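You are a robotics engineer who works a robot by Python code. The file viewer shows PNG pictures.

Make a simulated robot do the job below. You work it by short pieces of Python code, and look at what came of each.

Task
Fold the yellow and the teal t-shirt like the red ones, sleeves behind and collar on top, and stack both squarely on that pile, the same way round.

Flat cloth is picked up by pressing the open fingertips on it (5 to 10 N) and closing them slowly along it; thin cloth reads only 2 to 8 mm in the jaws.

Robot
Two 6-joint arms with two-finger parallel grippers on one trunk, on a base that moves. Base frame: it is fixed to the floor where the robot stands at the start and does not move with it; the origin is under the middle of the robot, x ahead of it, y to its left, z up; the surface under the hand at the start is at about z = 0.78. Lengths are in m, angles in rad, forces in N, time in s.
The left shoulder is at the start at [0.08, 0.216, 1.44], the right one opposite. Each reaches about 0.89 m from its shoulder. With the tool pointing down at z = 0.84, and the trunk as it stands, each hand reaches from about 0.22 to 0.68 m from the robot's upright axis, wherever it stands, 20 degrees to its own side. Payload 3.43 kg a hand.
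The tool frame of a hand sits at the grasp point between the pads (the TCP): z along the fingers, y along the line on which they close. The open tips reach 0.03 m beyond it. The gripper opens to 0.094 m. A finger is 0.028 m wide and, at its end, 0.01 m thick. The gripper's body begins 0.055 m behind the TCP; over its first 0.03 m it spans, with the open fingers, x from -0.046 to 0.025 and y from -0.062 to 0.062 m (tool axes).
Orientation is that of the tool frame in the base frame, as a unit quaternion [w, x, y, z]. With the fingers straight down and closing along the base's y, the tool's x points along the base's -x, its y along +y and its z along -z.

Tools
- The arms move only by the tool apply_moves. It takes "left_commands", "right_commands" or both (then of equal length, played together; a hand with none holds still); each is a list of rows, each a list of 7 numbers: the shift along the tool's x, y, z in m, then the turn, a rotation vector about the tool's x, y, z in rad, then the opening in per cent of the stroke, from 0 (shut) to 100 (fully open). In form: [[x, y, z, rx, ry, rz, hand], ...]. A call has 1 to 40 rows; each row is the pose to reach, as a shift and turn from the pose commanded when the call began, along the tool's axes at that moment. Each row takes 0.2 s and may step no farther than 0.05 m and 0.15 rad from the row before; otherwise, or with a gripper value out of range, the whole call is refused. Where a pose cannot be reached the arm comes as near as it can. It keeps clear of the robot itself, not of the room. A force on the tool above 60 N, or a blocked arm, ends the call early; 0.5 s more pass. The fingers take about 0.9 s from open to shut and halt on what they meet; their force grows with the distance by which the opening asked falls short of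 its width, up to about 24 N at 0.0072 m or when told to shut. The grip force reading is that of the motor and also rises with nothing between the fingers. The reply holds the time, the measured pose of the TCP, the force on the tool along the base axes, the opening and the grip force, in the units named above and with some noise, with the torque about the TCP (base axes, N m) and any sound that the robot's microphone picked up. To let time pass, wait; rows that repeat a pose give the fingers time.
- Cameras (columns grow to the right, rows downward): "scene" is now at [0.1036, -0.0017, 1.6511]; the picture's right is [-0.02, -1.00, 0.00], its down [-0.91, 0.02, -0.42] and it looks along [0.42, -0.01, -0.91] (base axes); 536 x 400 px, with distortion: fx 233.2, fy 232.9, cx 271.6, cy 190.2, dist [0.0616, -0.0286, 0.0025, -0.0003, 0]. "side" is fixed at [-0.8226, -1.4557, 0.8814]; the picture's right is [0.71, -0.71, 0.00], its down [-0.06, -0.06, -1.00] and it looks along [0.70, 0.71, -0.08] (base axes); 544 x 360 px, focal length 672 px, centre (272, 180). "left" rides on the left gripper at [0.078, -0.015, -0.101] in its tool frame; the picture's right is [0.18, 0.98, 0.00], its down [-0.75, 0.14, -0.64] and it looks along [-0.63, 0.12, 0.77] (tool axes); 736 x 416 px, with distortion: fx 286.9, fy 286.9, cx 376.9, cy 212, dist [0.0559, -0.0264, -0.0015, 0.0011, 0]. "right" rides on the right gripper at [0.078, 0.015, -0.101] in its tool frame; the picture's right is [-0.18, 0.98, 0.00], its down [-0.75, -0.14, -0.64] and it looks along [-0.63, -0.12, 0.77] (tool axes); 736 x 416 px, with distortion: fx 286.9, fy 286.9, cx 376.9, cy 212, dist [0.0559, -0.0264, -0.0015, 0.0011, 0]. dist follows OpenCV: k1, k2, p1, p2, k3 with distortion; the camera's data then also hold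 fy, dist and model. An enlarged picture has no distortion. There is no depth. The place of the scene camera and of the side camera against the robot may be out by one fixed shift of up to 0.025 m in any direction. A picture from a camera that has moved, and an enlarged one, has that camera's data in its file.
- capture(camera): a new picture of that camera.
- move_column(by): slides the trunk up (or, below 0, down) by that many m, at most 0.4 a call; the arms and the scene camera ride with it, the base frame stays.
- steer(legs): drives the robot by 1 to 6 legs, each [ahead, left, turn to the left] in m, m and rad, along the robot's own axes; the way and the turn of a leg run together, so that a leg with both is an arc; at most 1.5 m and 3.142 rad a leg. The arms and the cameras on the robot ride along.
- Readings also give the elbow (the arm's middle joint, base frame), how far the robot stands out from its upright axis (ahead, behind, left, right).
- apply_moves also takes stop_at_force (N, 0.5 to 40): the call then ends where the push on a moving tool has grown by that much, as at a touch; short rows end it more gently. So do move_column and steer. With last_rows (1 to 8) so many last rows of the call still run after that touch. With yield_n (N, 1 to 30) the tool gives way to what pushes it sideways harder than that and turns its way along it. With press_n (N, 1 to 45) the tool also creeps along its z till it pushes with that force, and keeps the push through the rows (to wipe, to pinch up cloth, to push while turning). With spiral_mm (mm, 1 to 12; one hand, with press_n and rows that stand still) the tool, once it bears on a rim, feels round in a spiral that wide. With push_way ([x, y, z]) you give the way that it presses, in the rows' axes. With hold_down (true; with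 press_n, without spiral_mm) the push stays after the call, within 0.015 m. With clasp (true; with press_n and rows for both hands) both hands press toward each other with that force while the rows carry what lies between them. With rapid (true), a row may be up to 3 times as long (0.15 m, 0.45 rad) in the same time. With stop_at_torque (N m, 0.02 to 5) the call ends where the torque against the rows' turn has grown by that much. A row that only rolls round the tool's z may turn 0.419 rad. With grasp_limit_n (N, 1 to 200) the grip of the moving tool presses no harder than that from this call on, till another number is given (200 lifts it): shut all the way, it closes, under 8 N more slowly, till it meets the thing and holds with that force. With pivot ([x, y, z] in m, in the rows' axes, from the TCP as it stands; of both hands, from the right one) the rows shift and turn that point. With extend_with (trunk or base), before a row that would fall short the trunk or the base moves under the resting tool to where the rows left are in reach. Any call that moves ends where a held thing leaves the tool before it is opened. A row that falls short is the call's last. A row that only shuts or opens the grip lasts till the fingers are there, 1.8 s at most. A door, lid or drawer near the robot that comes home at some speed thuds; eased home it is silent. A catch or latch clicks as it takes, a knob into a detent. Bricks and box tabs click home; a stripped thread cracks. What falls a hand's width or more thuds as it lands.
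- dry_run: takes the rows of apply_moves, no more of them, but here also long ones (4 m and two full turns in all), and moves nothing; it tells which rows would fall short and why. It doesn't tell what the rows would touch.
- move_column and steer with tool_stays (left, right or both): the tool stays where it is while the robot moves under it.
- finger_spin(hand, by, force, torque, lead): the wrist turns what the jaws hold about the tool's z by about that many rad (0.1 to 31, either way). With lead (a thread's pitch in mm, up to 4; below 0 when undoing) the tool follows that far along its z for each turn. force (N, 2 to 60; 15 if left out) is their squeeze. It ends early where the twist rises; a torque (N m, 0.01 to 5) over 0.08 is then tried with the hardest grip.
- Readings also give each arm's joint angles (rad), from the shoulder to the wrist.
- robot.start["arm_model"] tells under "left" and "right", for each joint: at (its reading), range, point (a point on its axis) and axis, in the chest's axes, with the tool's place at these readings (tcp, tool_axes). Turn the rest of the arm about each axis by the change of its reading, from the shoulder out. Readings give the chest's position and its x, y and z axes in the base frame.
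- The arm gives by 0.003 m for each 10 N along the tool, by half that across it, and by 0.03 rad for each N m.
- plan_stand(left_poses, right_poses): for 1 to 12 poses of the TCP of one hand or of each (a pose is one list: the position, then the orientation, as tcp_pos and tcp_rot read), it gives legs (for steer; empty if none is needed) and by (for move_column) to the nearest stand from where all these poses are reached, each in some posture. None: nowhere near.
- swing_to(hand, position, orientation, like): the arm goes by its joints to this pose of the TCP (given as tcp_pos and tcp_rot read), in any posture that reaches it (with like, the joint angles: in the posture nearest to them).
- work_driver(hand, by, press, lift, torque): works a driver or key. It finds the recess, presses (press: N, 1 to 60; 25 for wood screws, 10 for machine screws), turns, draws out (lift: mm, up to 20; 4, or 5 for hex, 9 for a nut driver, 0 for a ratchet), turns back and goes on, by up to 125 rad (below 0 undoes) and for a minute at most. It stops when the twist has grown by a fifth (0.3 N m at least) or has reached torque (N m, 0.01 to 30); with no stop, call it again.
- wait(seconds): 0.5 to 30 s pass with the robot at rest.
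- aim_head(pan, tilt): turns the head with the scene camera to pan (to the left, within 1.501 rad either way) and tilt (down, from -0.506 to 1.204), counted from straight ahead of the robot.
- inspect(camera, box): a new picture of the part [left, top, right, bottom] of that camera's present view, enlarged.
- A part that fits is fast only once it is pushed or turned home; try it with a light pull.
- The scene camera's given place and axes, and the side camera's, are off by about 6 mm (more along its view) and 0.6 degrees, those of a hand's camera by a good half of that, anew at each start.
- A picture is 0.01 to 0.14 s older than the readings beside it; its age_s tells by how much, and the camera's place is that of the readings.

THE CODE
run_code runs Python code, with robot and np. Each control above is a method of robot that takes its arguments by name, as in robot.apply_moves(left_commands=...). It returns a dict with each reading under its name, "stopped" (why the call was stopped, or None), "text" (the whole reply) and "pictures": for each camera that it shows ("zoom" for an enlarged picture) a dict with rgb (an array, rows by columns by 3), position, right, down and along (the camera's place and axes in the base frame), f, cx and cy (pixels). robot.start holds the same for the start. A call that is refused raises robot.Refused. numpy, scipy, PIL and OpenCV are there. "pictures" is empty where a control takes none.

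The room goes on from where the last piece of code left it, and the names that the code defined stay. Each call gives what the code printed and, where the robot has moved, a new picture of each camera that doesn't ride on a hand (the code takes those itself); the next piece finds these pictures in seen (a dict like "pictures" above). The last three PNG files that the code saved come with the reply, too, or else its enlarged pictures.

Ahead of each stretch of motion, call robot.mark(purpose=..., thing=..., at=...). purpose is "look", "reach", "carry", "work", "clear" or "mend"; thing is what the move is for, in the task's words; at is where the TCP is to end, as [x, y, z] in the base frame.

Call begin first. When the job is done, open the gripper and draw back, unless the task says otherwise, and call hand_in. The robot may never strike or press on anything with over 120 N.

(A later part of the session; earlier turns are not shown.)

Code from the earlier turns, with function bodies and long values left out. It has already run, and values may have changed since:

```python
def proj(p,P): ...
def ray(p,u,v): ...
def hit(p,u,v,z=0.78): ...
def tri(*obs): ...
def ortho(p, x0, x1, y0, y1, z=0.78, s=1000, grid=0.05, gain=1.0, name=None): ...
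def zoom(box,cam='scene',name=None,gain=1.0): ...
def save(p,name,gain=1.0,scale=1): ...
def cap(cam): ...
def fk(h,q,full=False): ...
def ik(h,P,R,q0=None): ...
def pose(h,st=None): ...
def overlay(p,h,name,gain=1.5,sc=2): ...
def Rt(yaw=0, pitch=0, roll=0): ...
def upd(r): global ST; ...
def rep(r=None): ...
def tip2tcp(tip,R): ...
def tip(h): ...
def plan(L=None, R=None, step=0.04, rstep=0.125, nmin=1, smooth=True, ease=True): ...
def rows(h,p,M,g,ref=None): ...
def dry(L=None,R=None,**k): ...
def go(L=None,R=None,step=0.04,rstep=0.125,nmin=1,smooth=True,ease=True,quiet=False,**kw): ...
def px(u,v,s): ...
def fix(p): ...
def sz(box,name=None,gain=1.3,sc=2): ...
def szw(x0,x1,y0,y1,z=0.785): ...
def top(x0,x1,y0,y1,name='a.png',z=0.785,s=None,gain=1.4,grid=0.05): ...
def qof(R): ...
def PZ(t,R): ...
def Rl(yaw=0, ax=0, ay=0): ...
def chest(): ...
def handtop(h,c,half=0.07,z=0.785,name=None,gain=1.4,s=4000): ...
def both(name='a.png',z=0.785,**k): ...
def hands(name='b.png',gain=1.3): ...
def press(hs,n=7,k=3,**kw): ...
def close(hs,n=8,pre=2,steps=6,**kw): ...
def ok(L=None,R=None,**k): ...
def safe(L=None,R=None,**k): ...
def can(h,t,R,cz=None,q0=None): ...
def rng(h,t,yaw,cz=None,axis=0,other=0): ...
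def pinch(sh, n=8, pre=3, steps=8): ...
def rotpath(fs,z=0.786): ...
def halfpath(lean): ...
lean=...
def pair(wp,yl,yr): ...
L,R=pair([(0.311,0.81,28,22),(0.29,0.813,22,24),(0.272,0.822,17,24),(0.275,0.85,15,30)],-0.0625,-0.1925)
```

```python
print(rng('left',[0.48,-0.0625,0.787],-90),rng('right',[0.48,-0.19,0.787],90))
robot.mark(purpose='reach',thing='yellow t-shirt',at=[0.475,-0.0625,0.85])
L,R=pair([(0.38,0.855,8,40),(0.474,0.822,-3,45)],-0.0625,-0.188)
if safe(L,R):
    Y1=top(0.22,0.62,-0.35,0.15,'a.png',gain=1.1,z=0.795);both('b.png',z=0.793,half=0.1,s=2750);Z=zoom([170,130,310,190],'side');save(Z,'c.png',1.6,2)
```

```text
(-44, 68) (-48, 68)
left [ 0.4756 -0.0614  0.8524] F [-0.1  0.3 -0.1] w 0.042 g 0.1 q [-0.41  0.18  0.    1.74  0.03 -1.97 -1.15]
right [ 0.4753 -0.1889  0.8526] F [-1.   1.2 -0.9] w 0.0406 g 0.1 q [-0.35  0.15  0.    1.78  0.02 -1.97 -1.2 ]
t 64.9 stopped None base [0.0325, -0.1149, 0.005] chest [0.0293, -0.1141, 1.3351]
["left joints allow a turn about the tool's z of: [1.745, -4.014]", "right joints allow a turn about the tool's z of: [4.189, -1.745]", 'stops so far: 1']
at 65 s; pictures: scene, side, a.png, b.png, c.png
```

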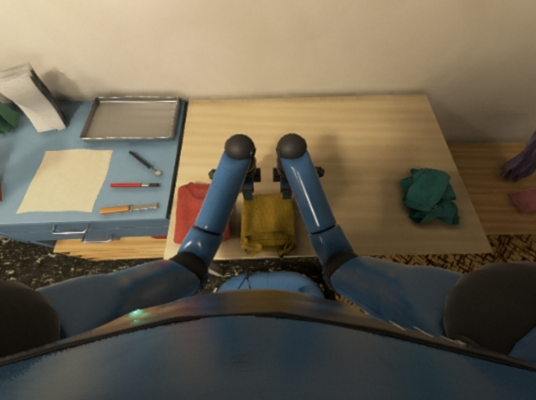

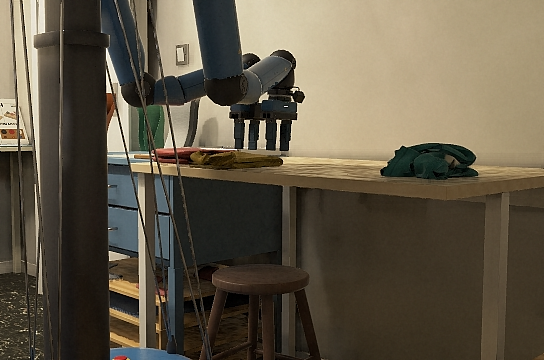

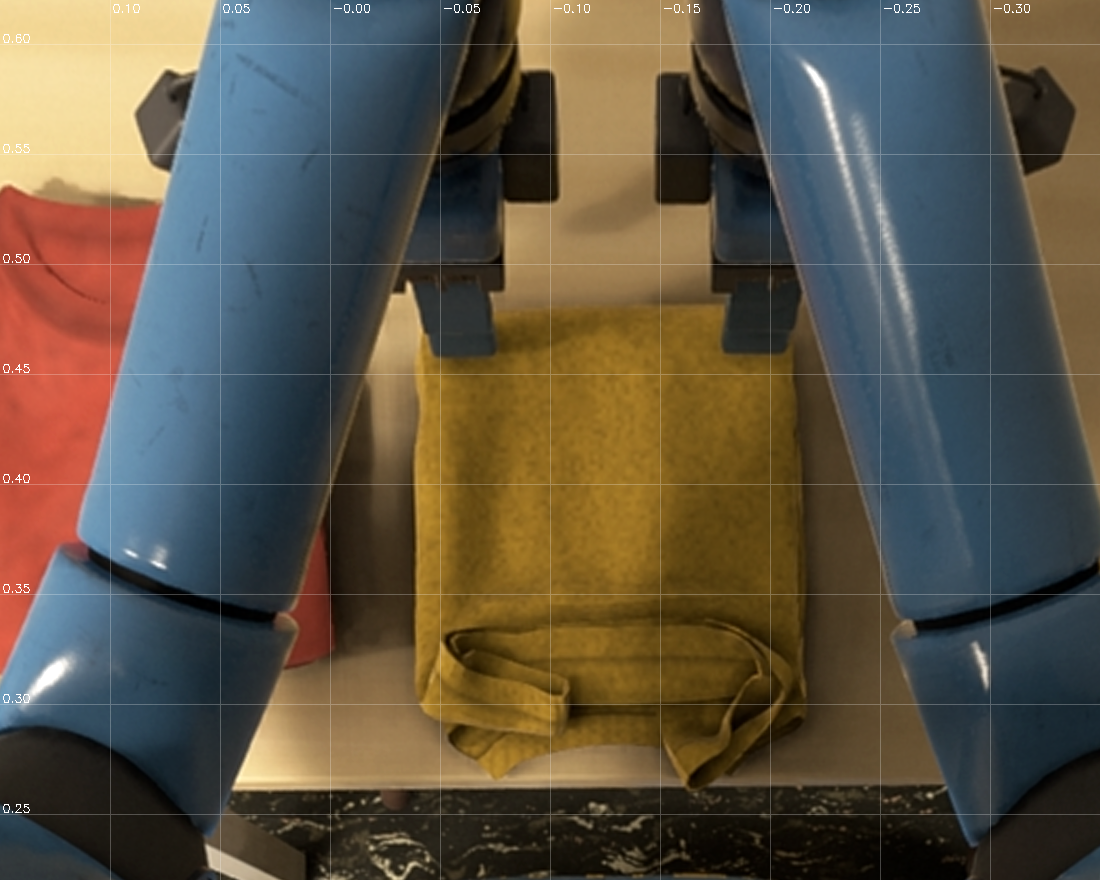

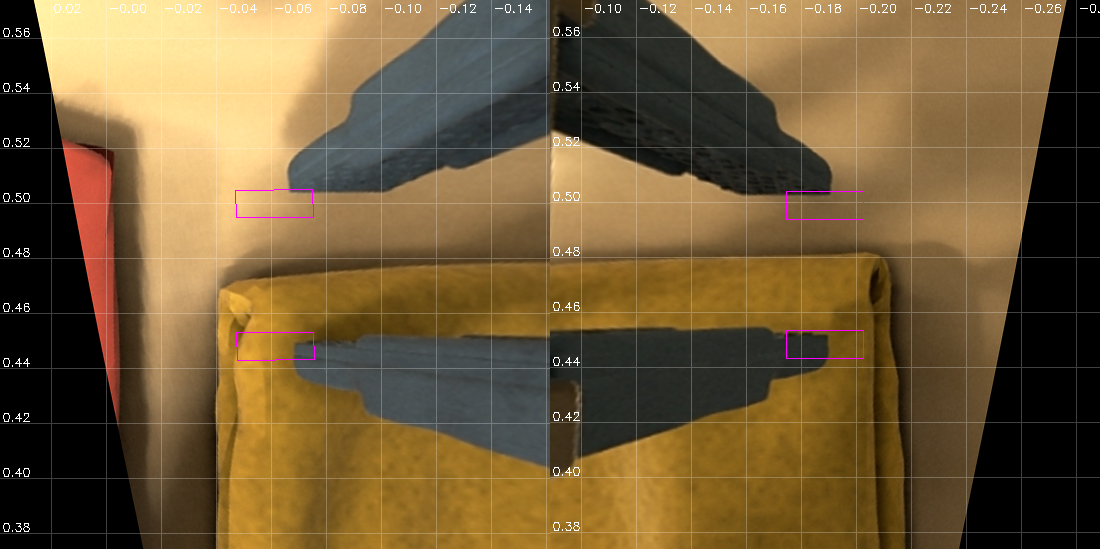

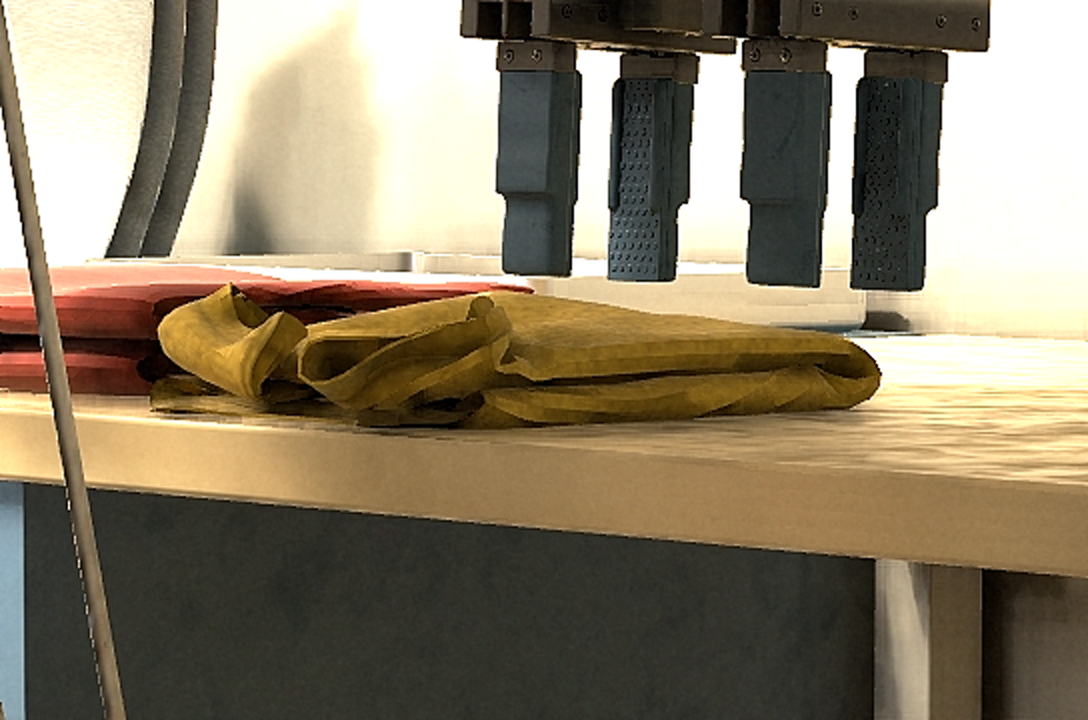

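```python
go([([0.469,-0.0645,0.787],Rl(-90,-7),45)],[([0.475,-0.186,0.787],Rl(90,-7),45)],nmin=4,step=0.015,quiet=True)
press(['left','right'],n=6,k=4)
hands('a.png')
Z=zoom([220,130,310,190],'side');save(Z,'c.png',1.6,2)
```

```text
left [ 0.4729 -0.0651  0.8165] F [1.2 0.  4.3] w 0.042 g 0.0 q [-0.41  0.19  0.    1.6   0.05 -1.9  -1.15]
right [ 0.4792 -0.1858  0.8151] F [-1.7 -0.7  7.4] w 0.041 g 1.0 q [-0.35  0.18  0.    1.61  0.04 -1.91 -1.21]
t 67.3 stopped None base [0.0326, -0.1149, 0.005] chest [0.0295, -0.1141, 1.3351]
['chest axes: [[1.0, 0.0015, 0.0007], [-0.0015, 1.0, 0.0], [-0.0007, 0.0, 1.0]]', 'head pan, tilt: [-0.024, 1.138]', 'stops so far: 1']
at 67 s; pictures: scene, side, a.png, c.png
```

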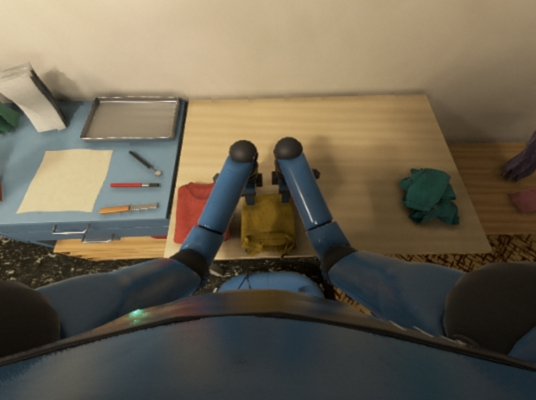

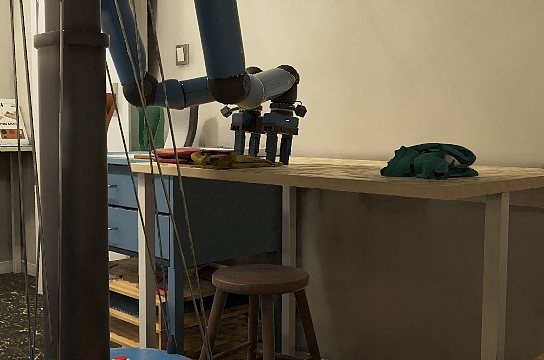

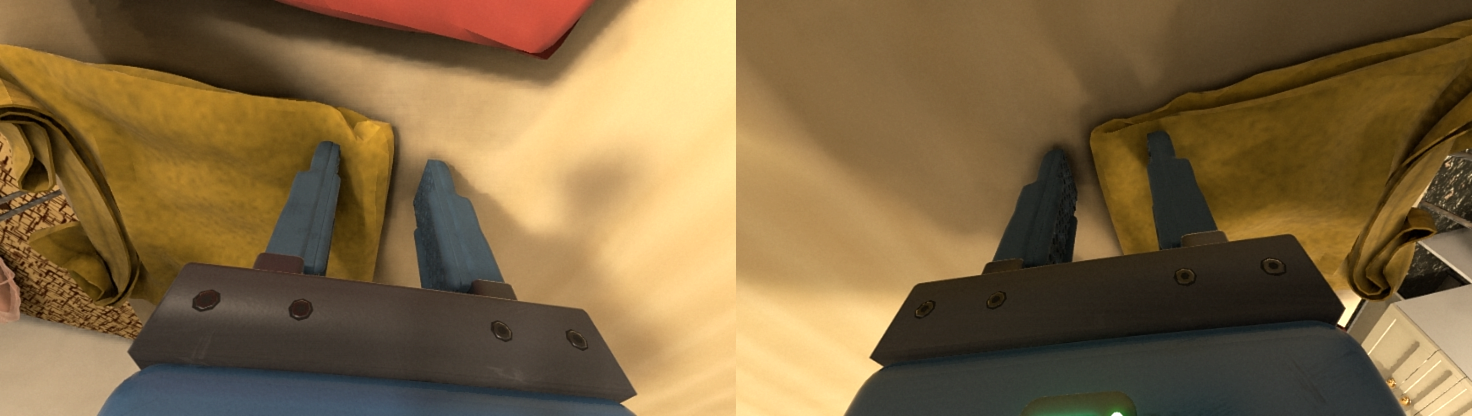

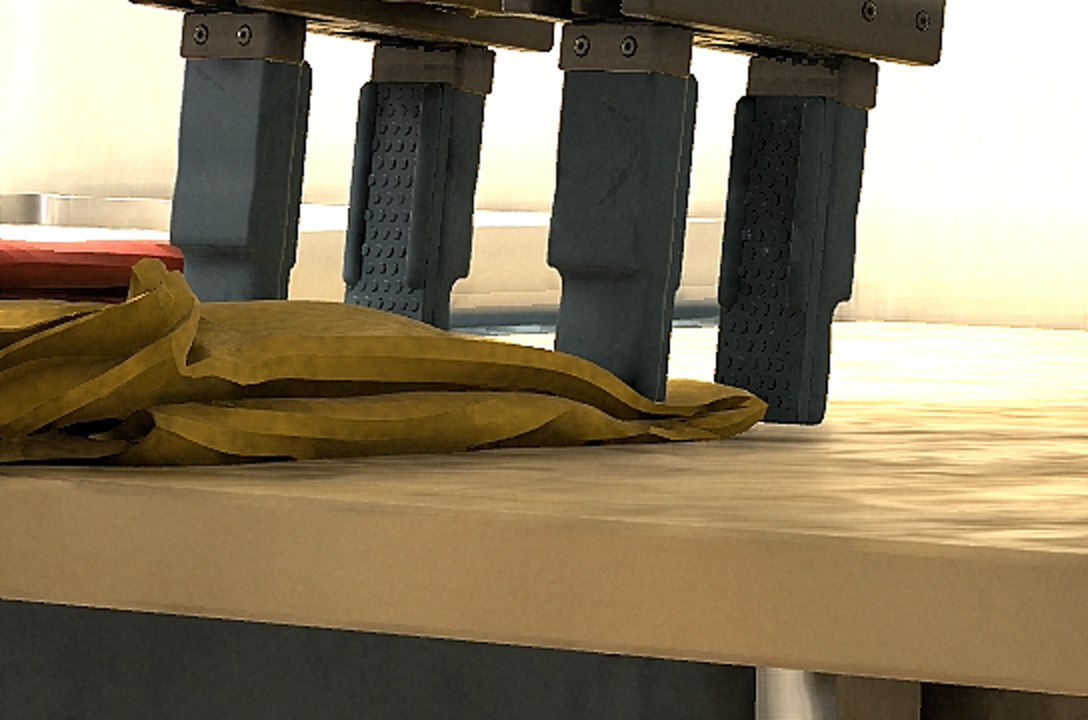

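```python
pinch({'left':[-0.012,0],'right':[-0.012,0]},n=6,pre=1,steps=9)
hands('a.png')
Z=zoom([220,130,310,190],'side');save(Z,'c.png',1.6,2)
```

```text
left [ 0.4618 -0.0653  0.8188] F [ 2.5 -1.1  5.2] w 0.0082 g 14.3 q [-0.42  0.16  0.    1.66  0.05 -1.91 -1.14]
right [ 0.4685 -0.1851  0.8188] F [1.5 0.4 5.9] w 0.0074 g 16.6 q [-0.36  0.15  0.    1.66  0.04 -1.92 -1.19]
t 70.0 stopped None base [0.0326, -0.1149, 0.005] chest [0.0299, -0.1142, 1.335]
at 72 s; pictures: scene, side, a.png, c.png
```

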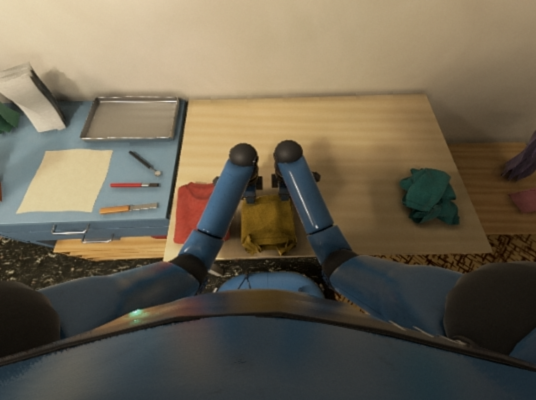

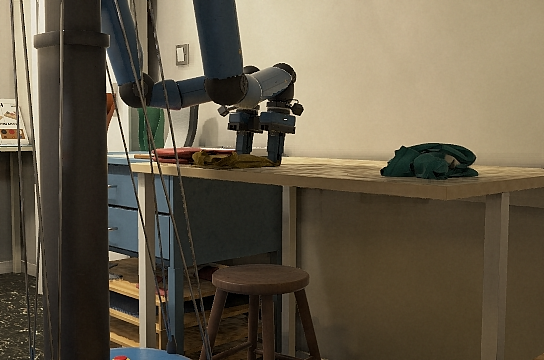

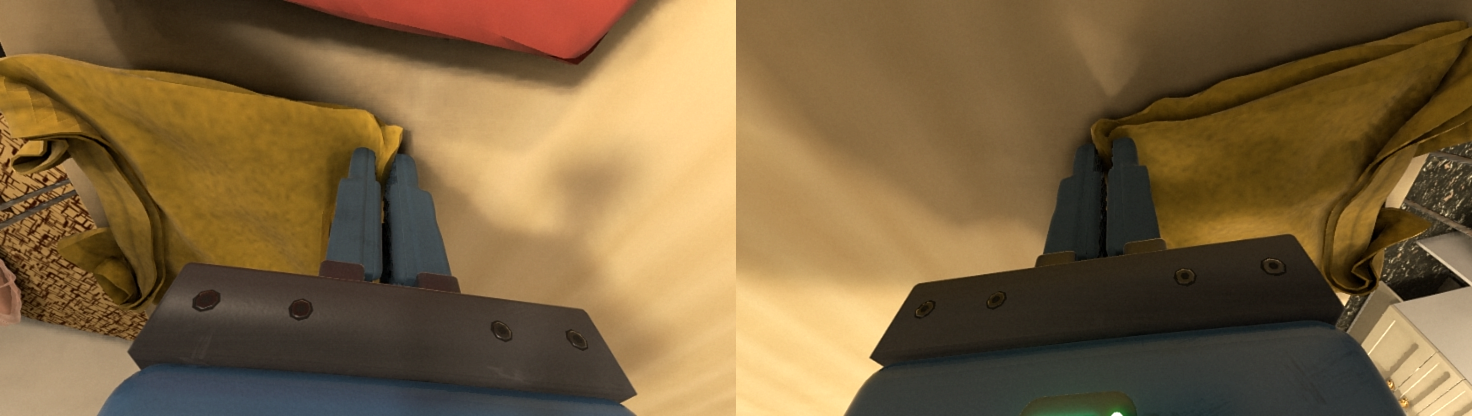

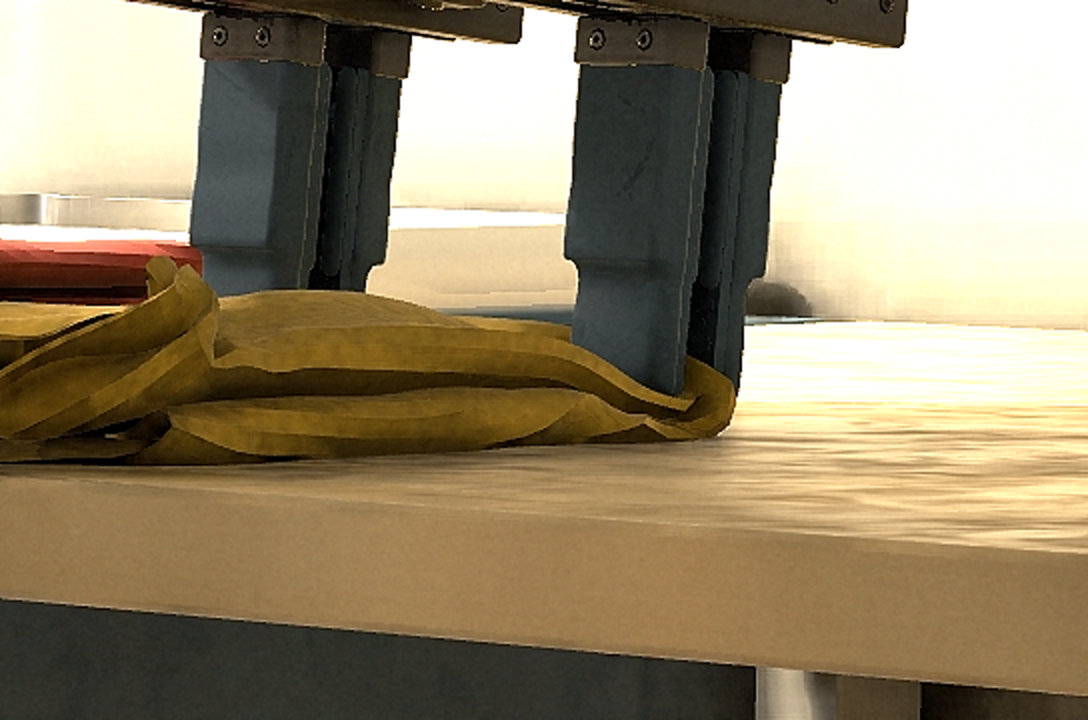

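```python
print(rng('left',[0.48,-0.0625,1.05],-90),rng('left',[0.46,-0.0625,0.9],-90))
robot.mark(purpose='carry',thing='yellow t-shirt',at=[0.47,-0.064,1.075])
L,R=pair([(0.455,0.83,3,0),(0.44,0.92,22,0),(0.455,1.0,35,0),(0.485,1.05,40,0)],-0.0635,-0.1865)
if safe(L,R,step=0.03):
    sz([215,130,325,250],'a.png');hands();Z=zoom([170,40,370,190],'side');save(Z,'c.png',1.6,2)
```

```text
(40, 68) (12, 68)
left [ 0.4662 -0.0642  1.0703] F [ 0.8  0.4 -2.3] w 0.0067 g 10.9 q [-0.64  0.12  0.    2.46 -0.42 -1.96 -1.23]
right [ 0.4652 -0.1871  1.0708] F [1.  1.4 0.3] w 0.0048 g 24.4 q [-0.56  0.09  0.    2.5  -0.38 -1.96 -1.26]
t 75.7 stopped None base [0.0326, -0.1149, 0.005] chest [0.0299, -0.1141, 1.3351]
["left joints allow a turn about the tool's z of: [1.745, -4.189]", "right joints allow a turn about the tool's z of: [4.189, -1.745]", 'stops so far: 1']
at 77 s; pictures: scene, side, a.png, b.png, c.png
```

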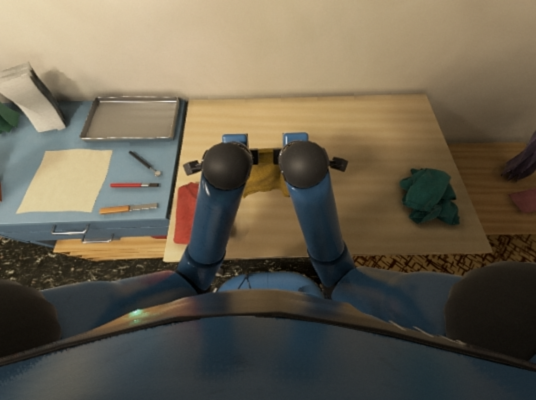

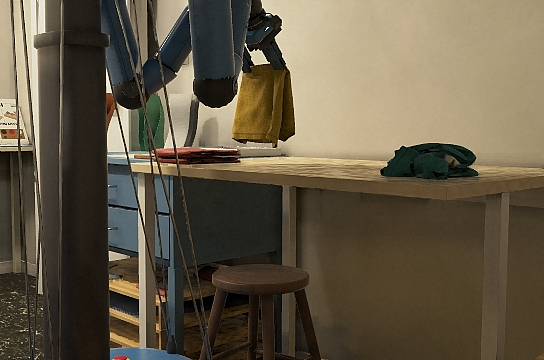

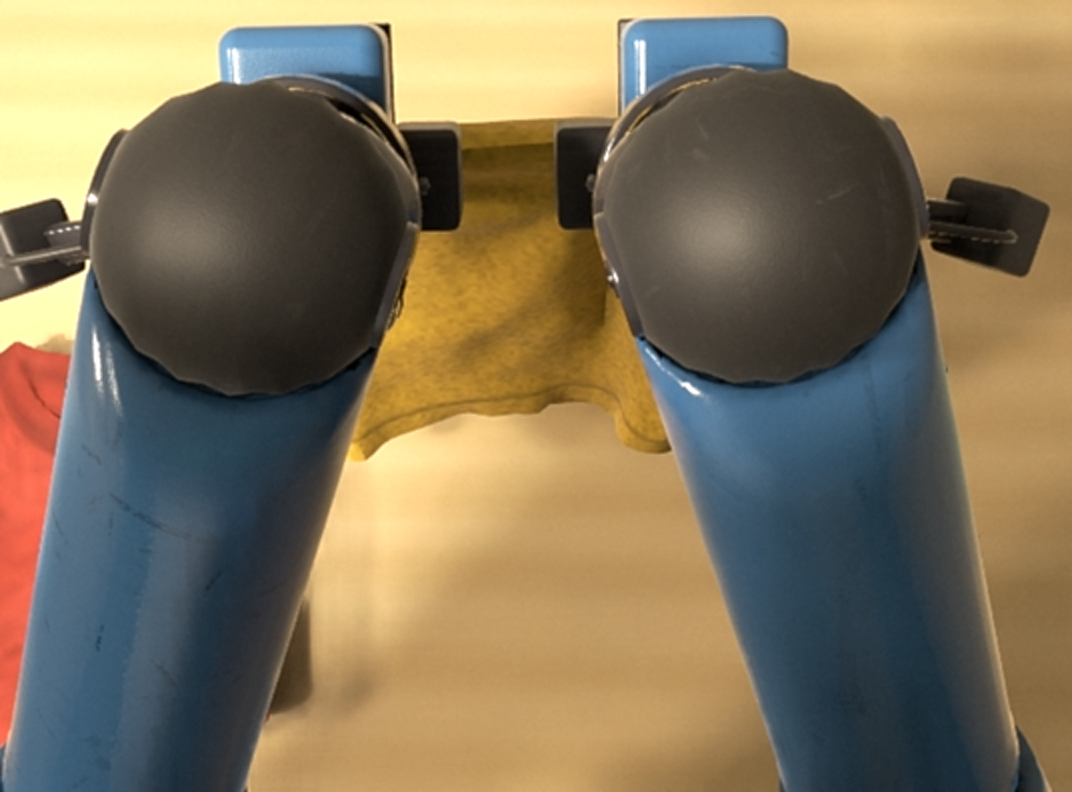

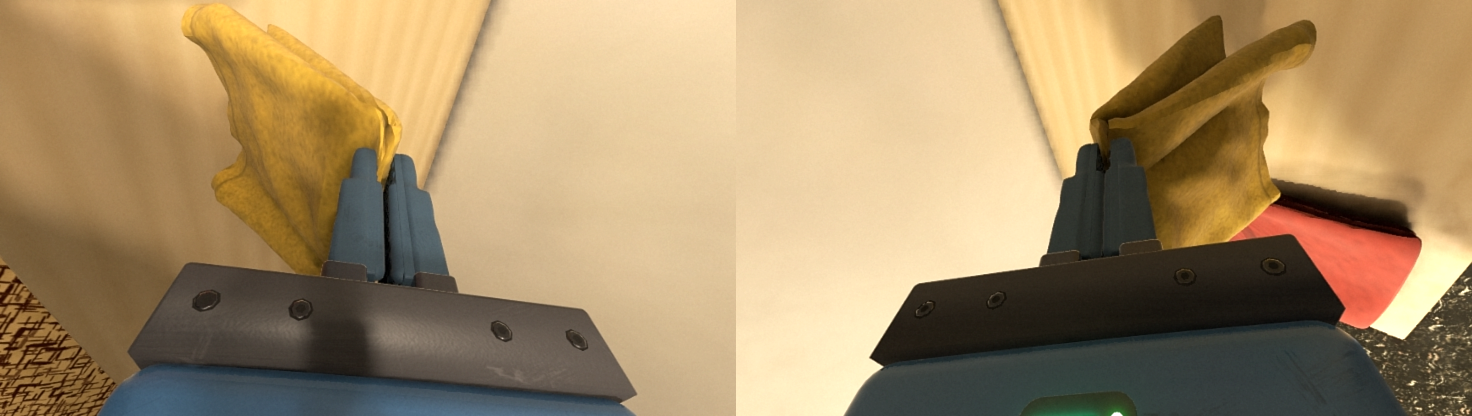

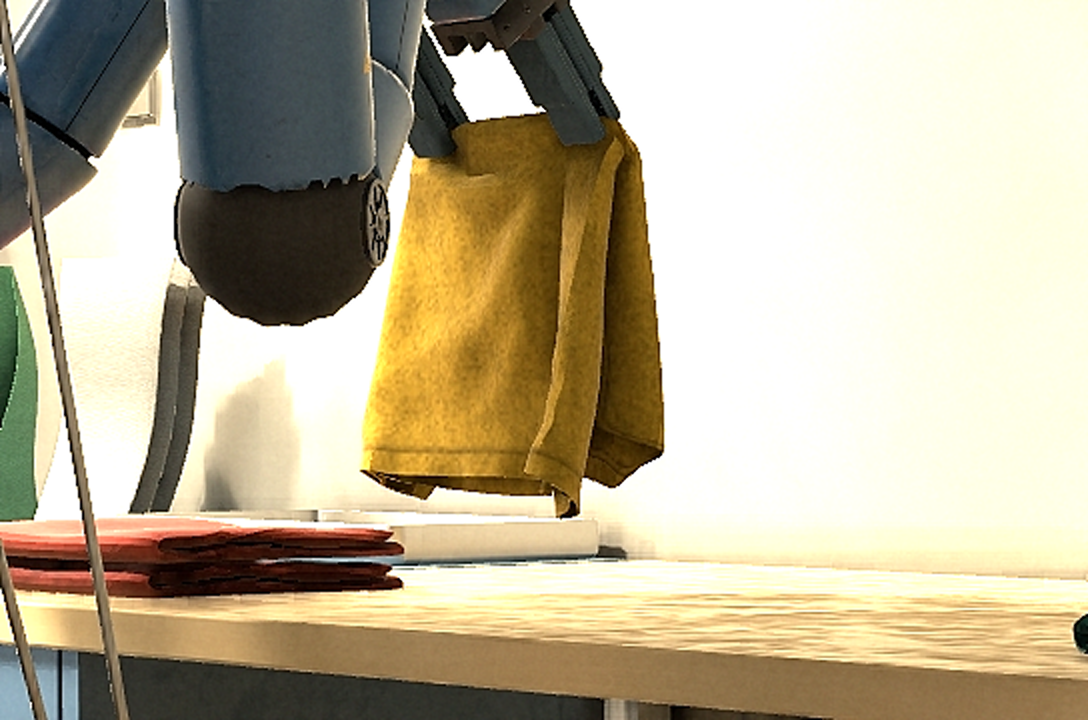

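```python
DOFF=np.array([0.0057,-0.0057,0.0026])
def dz(box,name=None,gain=1.6):
    p=dict(zoom(box,'side'));p['position']=p['position']+DOFF
    if name: save(p,name,gain,2)
    return p
Z['position']=Z['position']+DOFF
a,b=cap('left'),cap('right')
print('hem R',tri((b,576,28),(a,215,185),(Z,265,235)))
print('hem L',tri((a,188,10),(b,541,195),(Z,182,234)))
print('shoulder R',tri((b,481,17),(Z,330,226)))
def laypath(lean_end,dx=0,dy=0):
    return pair([(0.56+dx,1.04,40,0),(0.50+dx,1.005,40,0),(0.42+dx,0.925,lean_end,0),(0.335+dx,0.84,lean_end,0)],0.087+0.0615+dy,0.087-0.0615+dy)
for dx,dy in[(0,0),(0.08,0),(0.08,-0.1),(0.1,-0.18)]:
  for le in(20,35,45):
    L,R=laypath(le,dx,dy);print(dx,dy,le,ok(L,R))
```

```text
hem R (array([ 0.44333135, -0.19286507,  0.85476091]), [array([ 1.2, 14.3]), array([-4.5,  2.2]), array([9.9, 1.5])])
hem L (array([ 0.44853588, -0.03882452,  0.8529003 ]), [array([-11.1,   1.2]), array([-5.8,  4.4]), array([3.8, 2.5])])
shoulder R (array([ 0.51194213, -0.21538777,  0.86631795]), [array([2. , 2.2]), array([ 2.2, -0.3])])
left hand would fall short: row 16 (row 16: the arm would meet the robot's body; short by 0.009 m and 0.0 rad; the last pose is in reach with the trunk moved by -0.05 m; with extend_with the robot looks for a place from which the rows are in reach)
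right hand would fall short: row 12, 13, 14, 15, 16 (row 12: the arm would meet the robot's body; short by 0.031 m and 0.087 rad; no clear posture reaches the last pose from here; it does with the base 0.0 m ahead and 0.1 to the left and the trunk moved by 0.15; it does with the tool turned by [0.349, 0.367, 0.122] rad about the base axes; with extend_with the robot looks for a place from which the rows are in reach)
0 0 20 False
left hand would fall short: row 14, 15, 16 (row 14: the arm would meet the robot's body; short by 0.03 m and 0.0 rad; no clear posture reaches the last pose from here; it does with the base 0.071 m ahead and 0.071 to the left; it does with the tool turned by [0.157, 0.192, 0.105] rad about the base axes; with extend_with the robot looks for a place from which the rows are in reach)
right hand would fall short: row 10, 11, 12, 13, 14, 15, 16 (row 10: the arm would meet the robot's body; short by 0.031 m and 0.017 rad; no clear posture reaches the last pose from here; it does with the base 0.0 m ahead and 0.2 to the left; with extend_with the robot looks for a place from which the rows are in reach)
0 0 35 False
left hand would fall short: row 12, 13, 14, 15, 16 (row 12: the arm would meet the robot's body; short by 0.009 m and 0.0 rad; no clear posture reaches the last pose from here; it does with the base 0.0 m ahead and 0.1 to the left; it does with the tool turned by [0.14, 0.192, 0.14] rad about the base axes; with extend_with the robot looks for a place from which the rows are in reach)
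right hand would fall short: row 10, 11, 12, 13, 14, 15, 16 (row 10: the arm would meet the robot's body; short by 0.037 m and 0.035 rad; no clear posture reaches the last pose from here; it does with the base -0.141 m ahead and 0.141 to the left; with extend_with the robot looks for a place from which the rows are in reach)
0 0 45 False
right hand would fall short: row 19 (row 19: the arm would meet the robot's body; short by 0.008 m and 0.0 rad; no clear posture reaches the last pose from here; it does with the base 0.0 m ahead and 0.1 to the left; it does with the tool turned by [0.0, 0.262, 0.0] rad about the base axes; with extend_with the robot looks for a place from which the rows are in reach)
0.08 0 20 False
right hand would fall short: row 16, 17, 18, 19 (row 16: the arm would meet the robot's body; short by 0.013 m and 0.0 rad; no clear posture reaches the last pose from here; it does with the base 0.0 m ahead and 0.1 to the left; it does with the tool turned by [0.0, 0.524, 0.0] rad about the base axes; with extend_with the robot looks for a place from which the rows are in reach)
0.08 0 35 False
left hand would fall short: row 19 (row 19: the arm would meet the robot's body; short by 0.022 m and 0.0 rad; no clear posture reaches the last pose from here; it does with the base 0.071 m ahead and 0.071 to the left; it does with the tool turned by [0.0, 0.262, 0.0] rad about the base axes; with extend_with the robot looks for a place from which the rows are in reach)
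right hand would fall short: row 15, 16, 17, 18, 19 (row 15: the arm would meet the robot's body; short by 0.027 m and 0.0 rad; no clear posture reaches the last pose from here; it does with the base 0.0 m ahead and 0.1 to the left; it does with the tool turned by [0.262, 0.367, 0.262] rad about the base axes; with extend_with the robot looks for a place from which the rows are in reach)
0.08 0 45 False
0.08 -0.1 20 True
0.08 -0.1 35 True
0.08 -0.1 45 True
0.1 -0.18 20 True
0.1 -0.18 35 True
0.1 -0.18 45 True
at 77 s; pictures: scene, side
```

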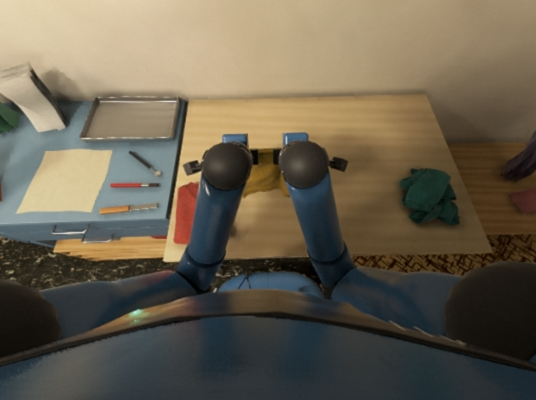

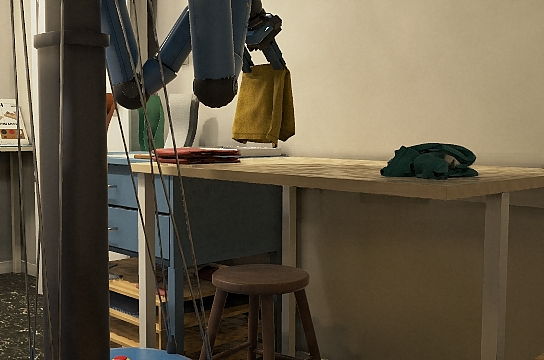

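```python
robot.mark(purpose='carry',thing='yellow t-shirt',at=[0.555,0.148,1.06])
r=upd(robot.steer(legs=[[-0.10,0.15,0.0]]));rep()
if not r['stopped']:
    L,R=pair([(0.47,1.05,40,0),(0.575,1.04,42,0)],0.086+0.0615,0.086-0.0615)
    safe(L,R,step=0.03)
    top(0.25,0.65,-0.12,0.28,'a.png',gain=1.1,z=0.82);hands();Z=dz([110,40,310,190],'c.png')
```

```text
left [0.3642 0.0881 1.0704] F [ 0.2 -0.9 -1. ] w 0.0067 g 11.2 q [-0.64  0.12  0.    2.46 -0.43 -1.96 -1.23]
right [ 0.3634 -0.0344  1.0709] F [ 1.5  1.2 -0.1] w 0.0048 g 24.0 q [-0.56  0.09  0.    2.5  -0.38 -1.96 -1.26]
t 79.6 stopped None base [-0.0726, 0.0355, 0.007] chest [-0.0718, 0.0387, 1.3351]
left [0.5562 0.1462 1.062 ] F [ 1.   0.2 -1.9] w 0.0067 g 11.5 q [-0.26  0.4   0.    1.96 -0.17 -1.65 -1.4 ]
right [0.5556 0.0238 1.062 ] F [0.6 1.8 0.9] w 0.0048 g 23.6 q [-0.46  0.47  0.    1.84 -0.3  -1.62 -1.24]
t 82.3 stopped None base [-0.0725, 0.0353, 0.007] chest [-0.0711, 0.0372, 1.3351]
["left joints allow a turn about the tool's z of: [1.571, -4.363]", "right joints allow a turn about the tool's z of: [4.189, -1.745]", 'stops so far: 1']
at 84 s; pictures: scene, side, a.png, b.png, c.png
```

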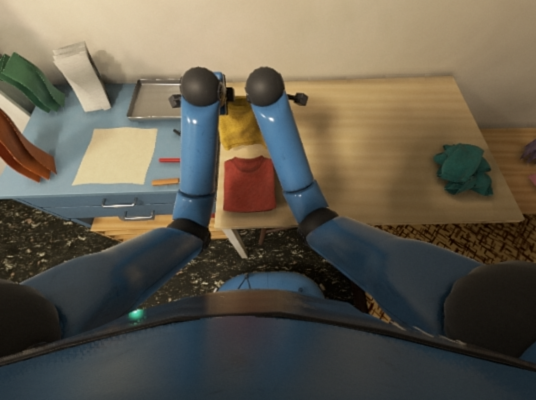

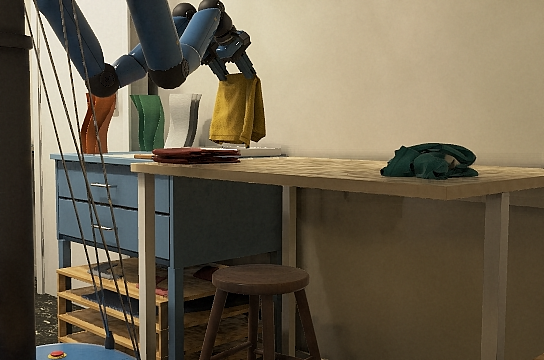

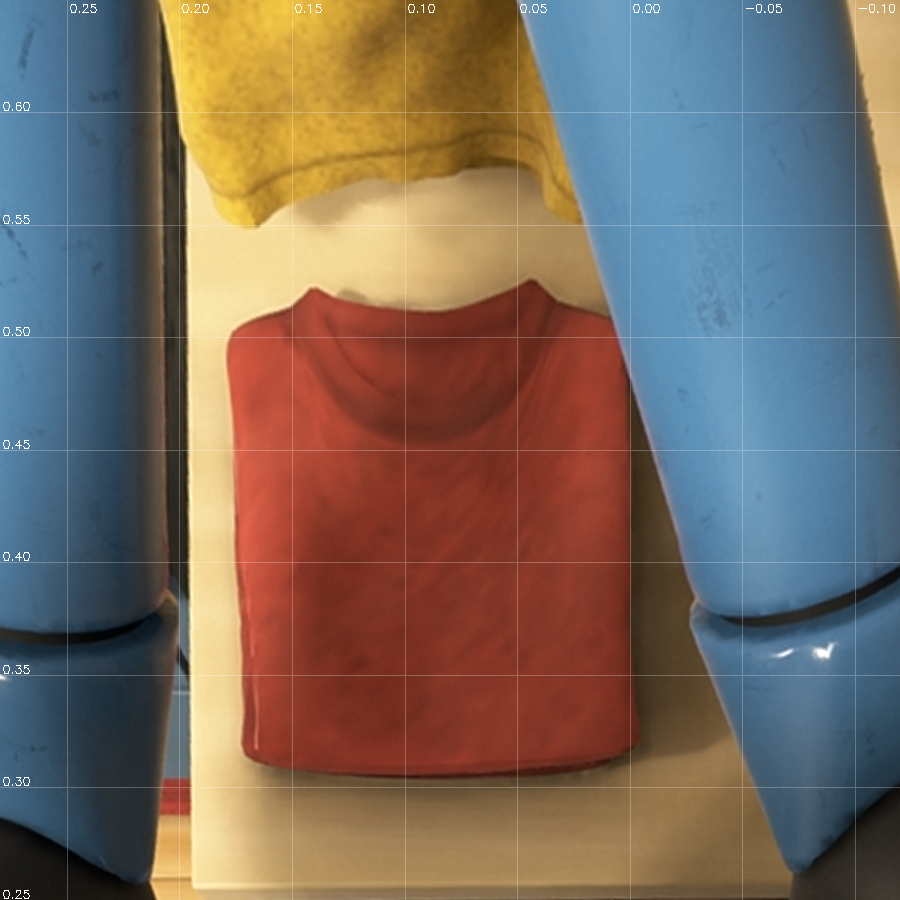

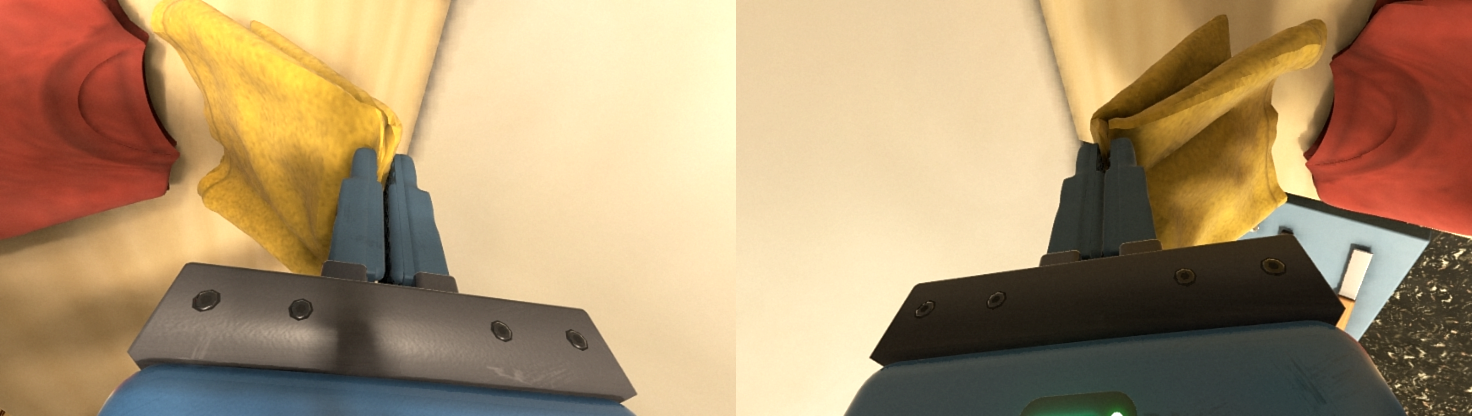

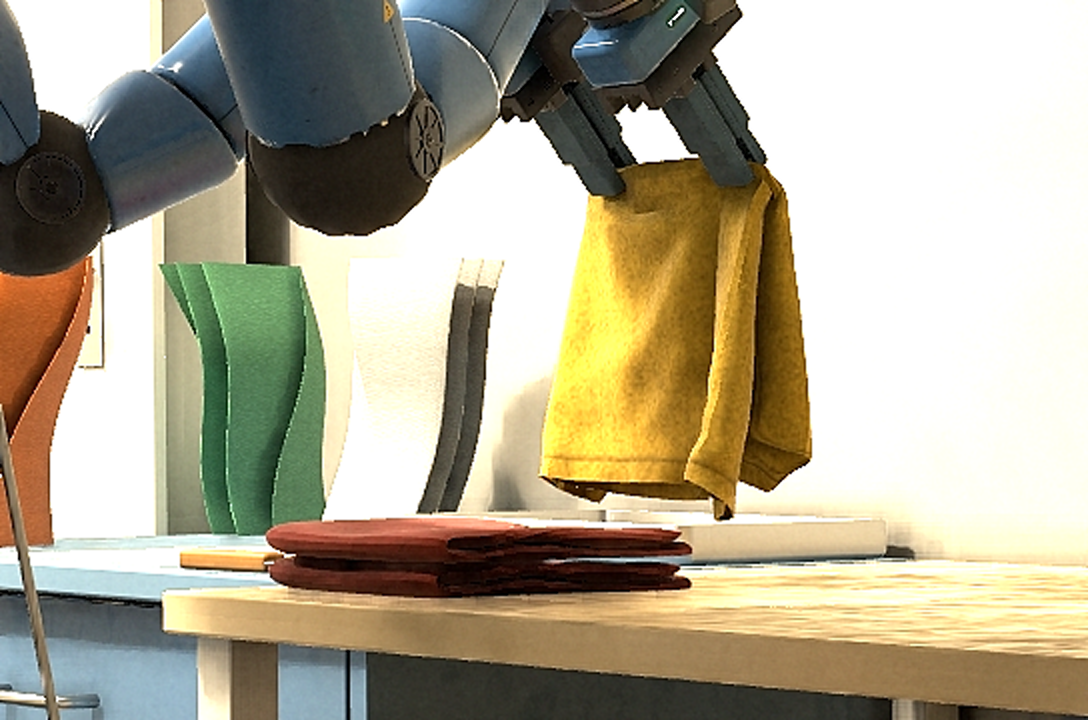

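```python
robot.mark(purpose='carry',thing='yellow t-shirt',at=[0.305,0.148,0.863])
L,R=pair([(0.577,1.005,42,0),(0.53,1.0,42,0),(0.48,0.988,42,0),(0.445,0.965,42,0)],0.087+0.062,0.087-0.062)
safe(L,R,step=0.018)
top(0.25,0.65,-0.12,0.28,'a.png',gain=1.1,z=0.82);hands();Z=dz([110,60,290,190],'c.png')
```

```text
left [0.4244 0.1487 0.9868] F [ 0.7 -0.8 -1.7] w 0.0067 g 10.9 q [-0.36 -0.04  0.    2.27 -0.24 -1.53 -1.29]
right [0.4245 0.0258 0.9871] F [3.3 2.  1.2] w 0.0048 g 23.8 q [-0.63  0.09  0.    2.13 -0.41 -1.59 -1.08]
t 86.4 stopped None base [-0.0725, 0.0353, 0.007] chest [-0.0711, 0.0373, 1.3351]
["left joints allow a turn about the tool's z of: [1.571, -4.189]", "right joints allow a turn about the tool's z of: [4.014, -1.92]", 'stops so far: 1']
at 87 s; pictures: scene, side, a.png, b.png, c.png
```

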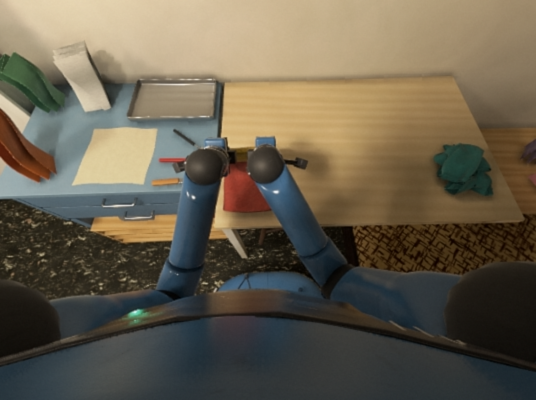

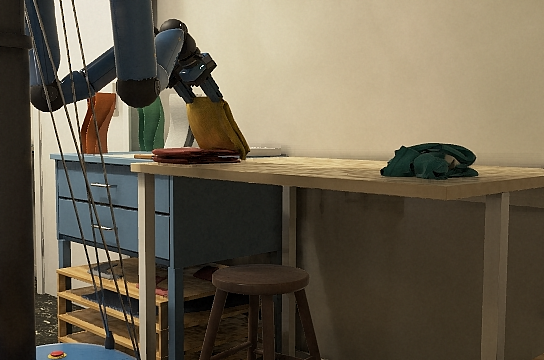

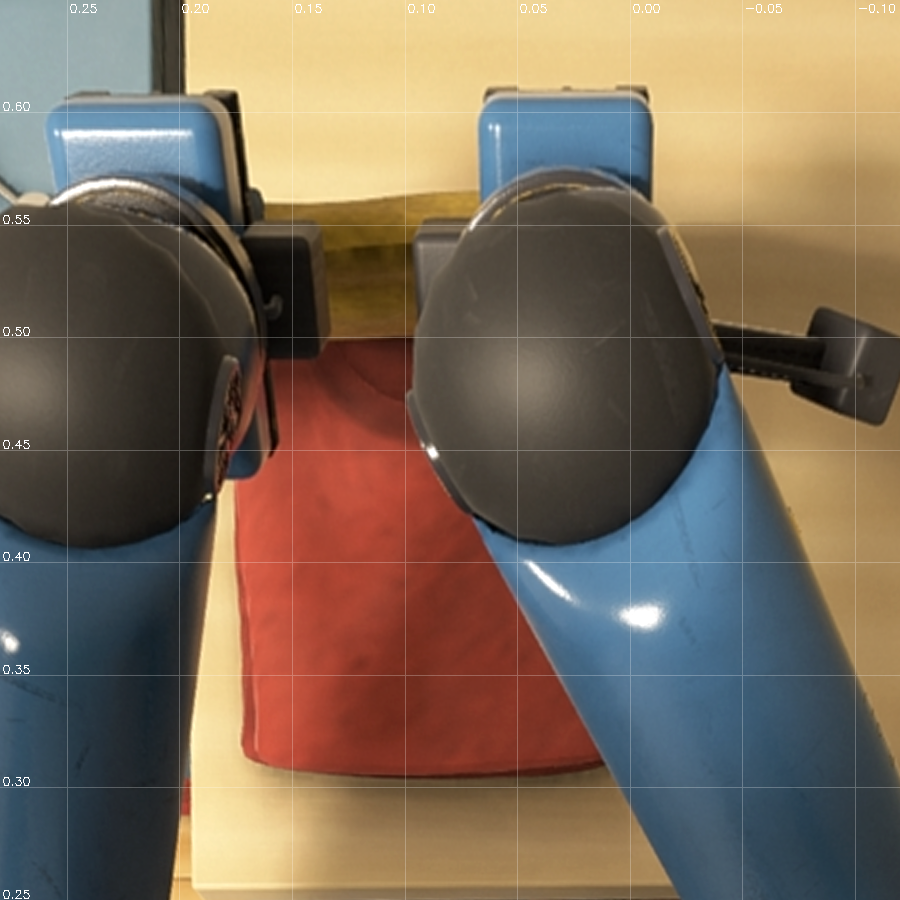

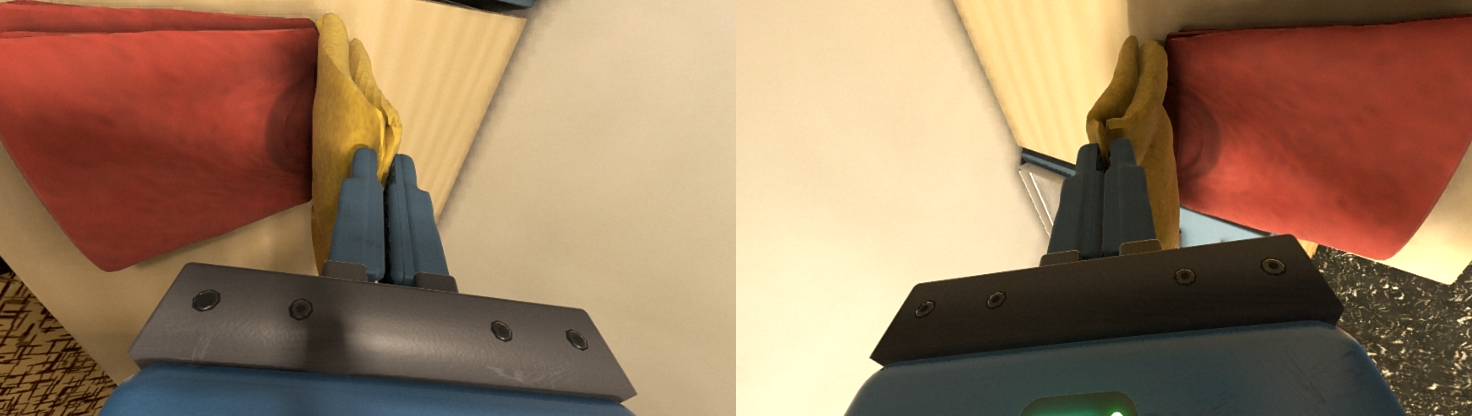

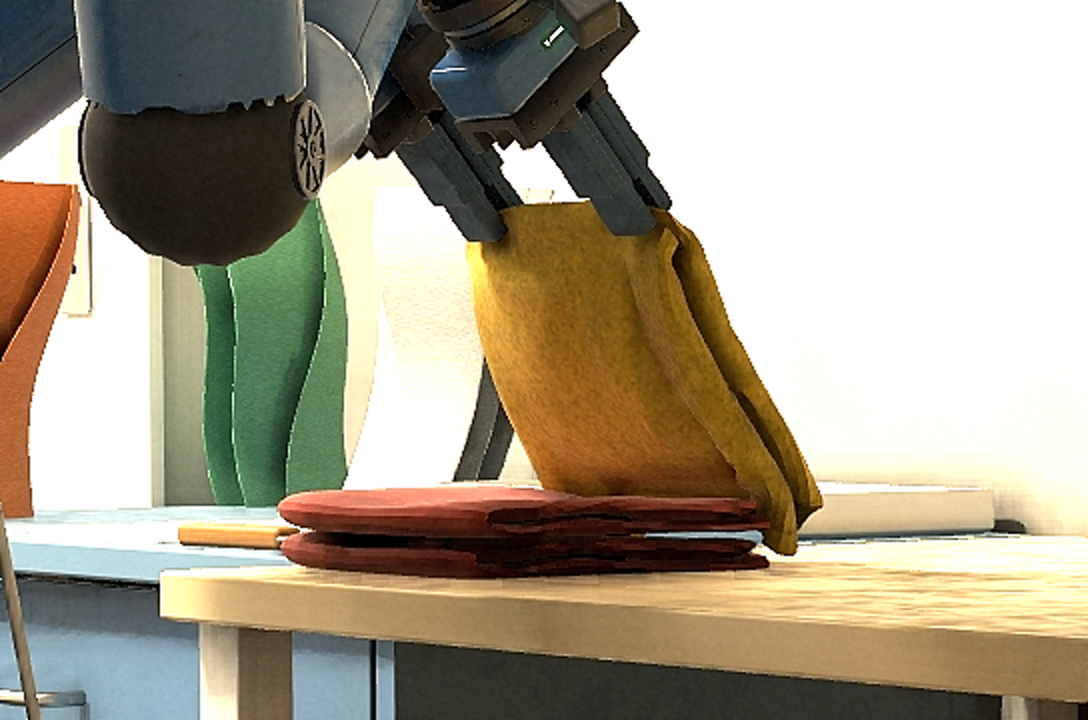

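```python
L,R=pair([(0.40,0.952,42,0),(0.36,0.908,44,0),(0.335,0.865,46,0),(0.326,0.843,46,0)],0.0855+0.062,0.0855-0.062)
safe(L,R,step=0.018)
top(0.25,0.65,-0.12,0.28,'a.png',gain=1.1,z=0.835);hands();Z=dz([110,90,270,190],'c.png')
```

```text
left [0.3042 0.1457 0.8641] F [ 1.1  0.  -0.9] w 0.0067 g 10.6 q [-0.63 -0.48  0.    2.2  -0.5  -1.09 -0.84]
right [0.3042 0.0237 0.8648] F [3.6 1.2 2.6] w 0.0048 g 23.8 q [-0.93 -0.29  0.    2.08 -0.63 -1.3  -0.62]
t 89.0 stopped None base [-0.0725, 0.0354, 0.007] chest [-0.0708, 0.0373, 1.3351]
["left joints allow a turn about the tool's z of: [2.094, -3.84]", "right joints allow a turn about the tool's z of: [3.491, -2.269]", 'stops so far: 1']
at 89 s; pictures: scene, side, a.png, b.png, c.png
```

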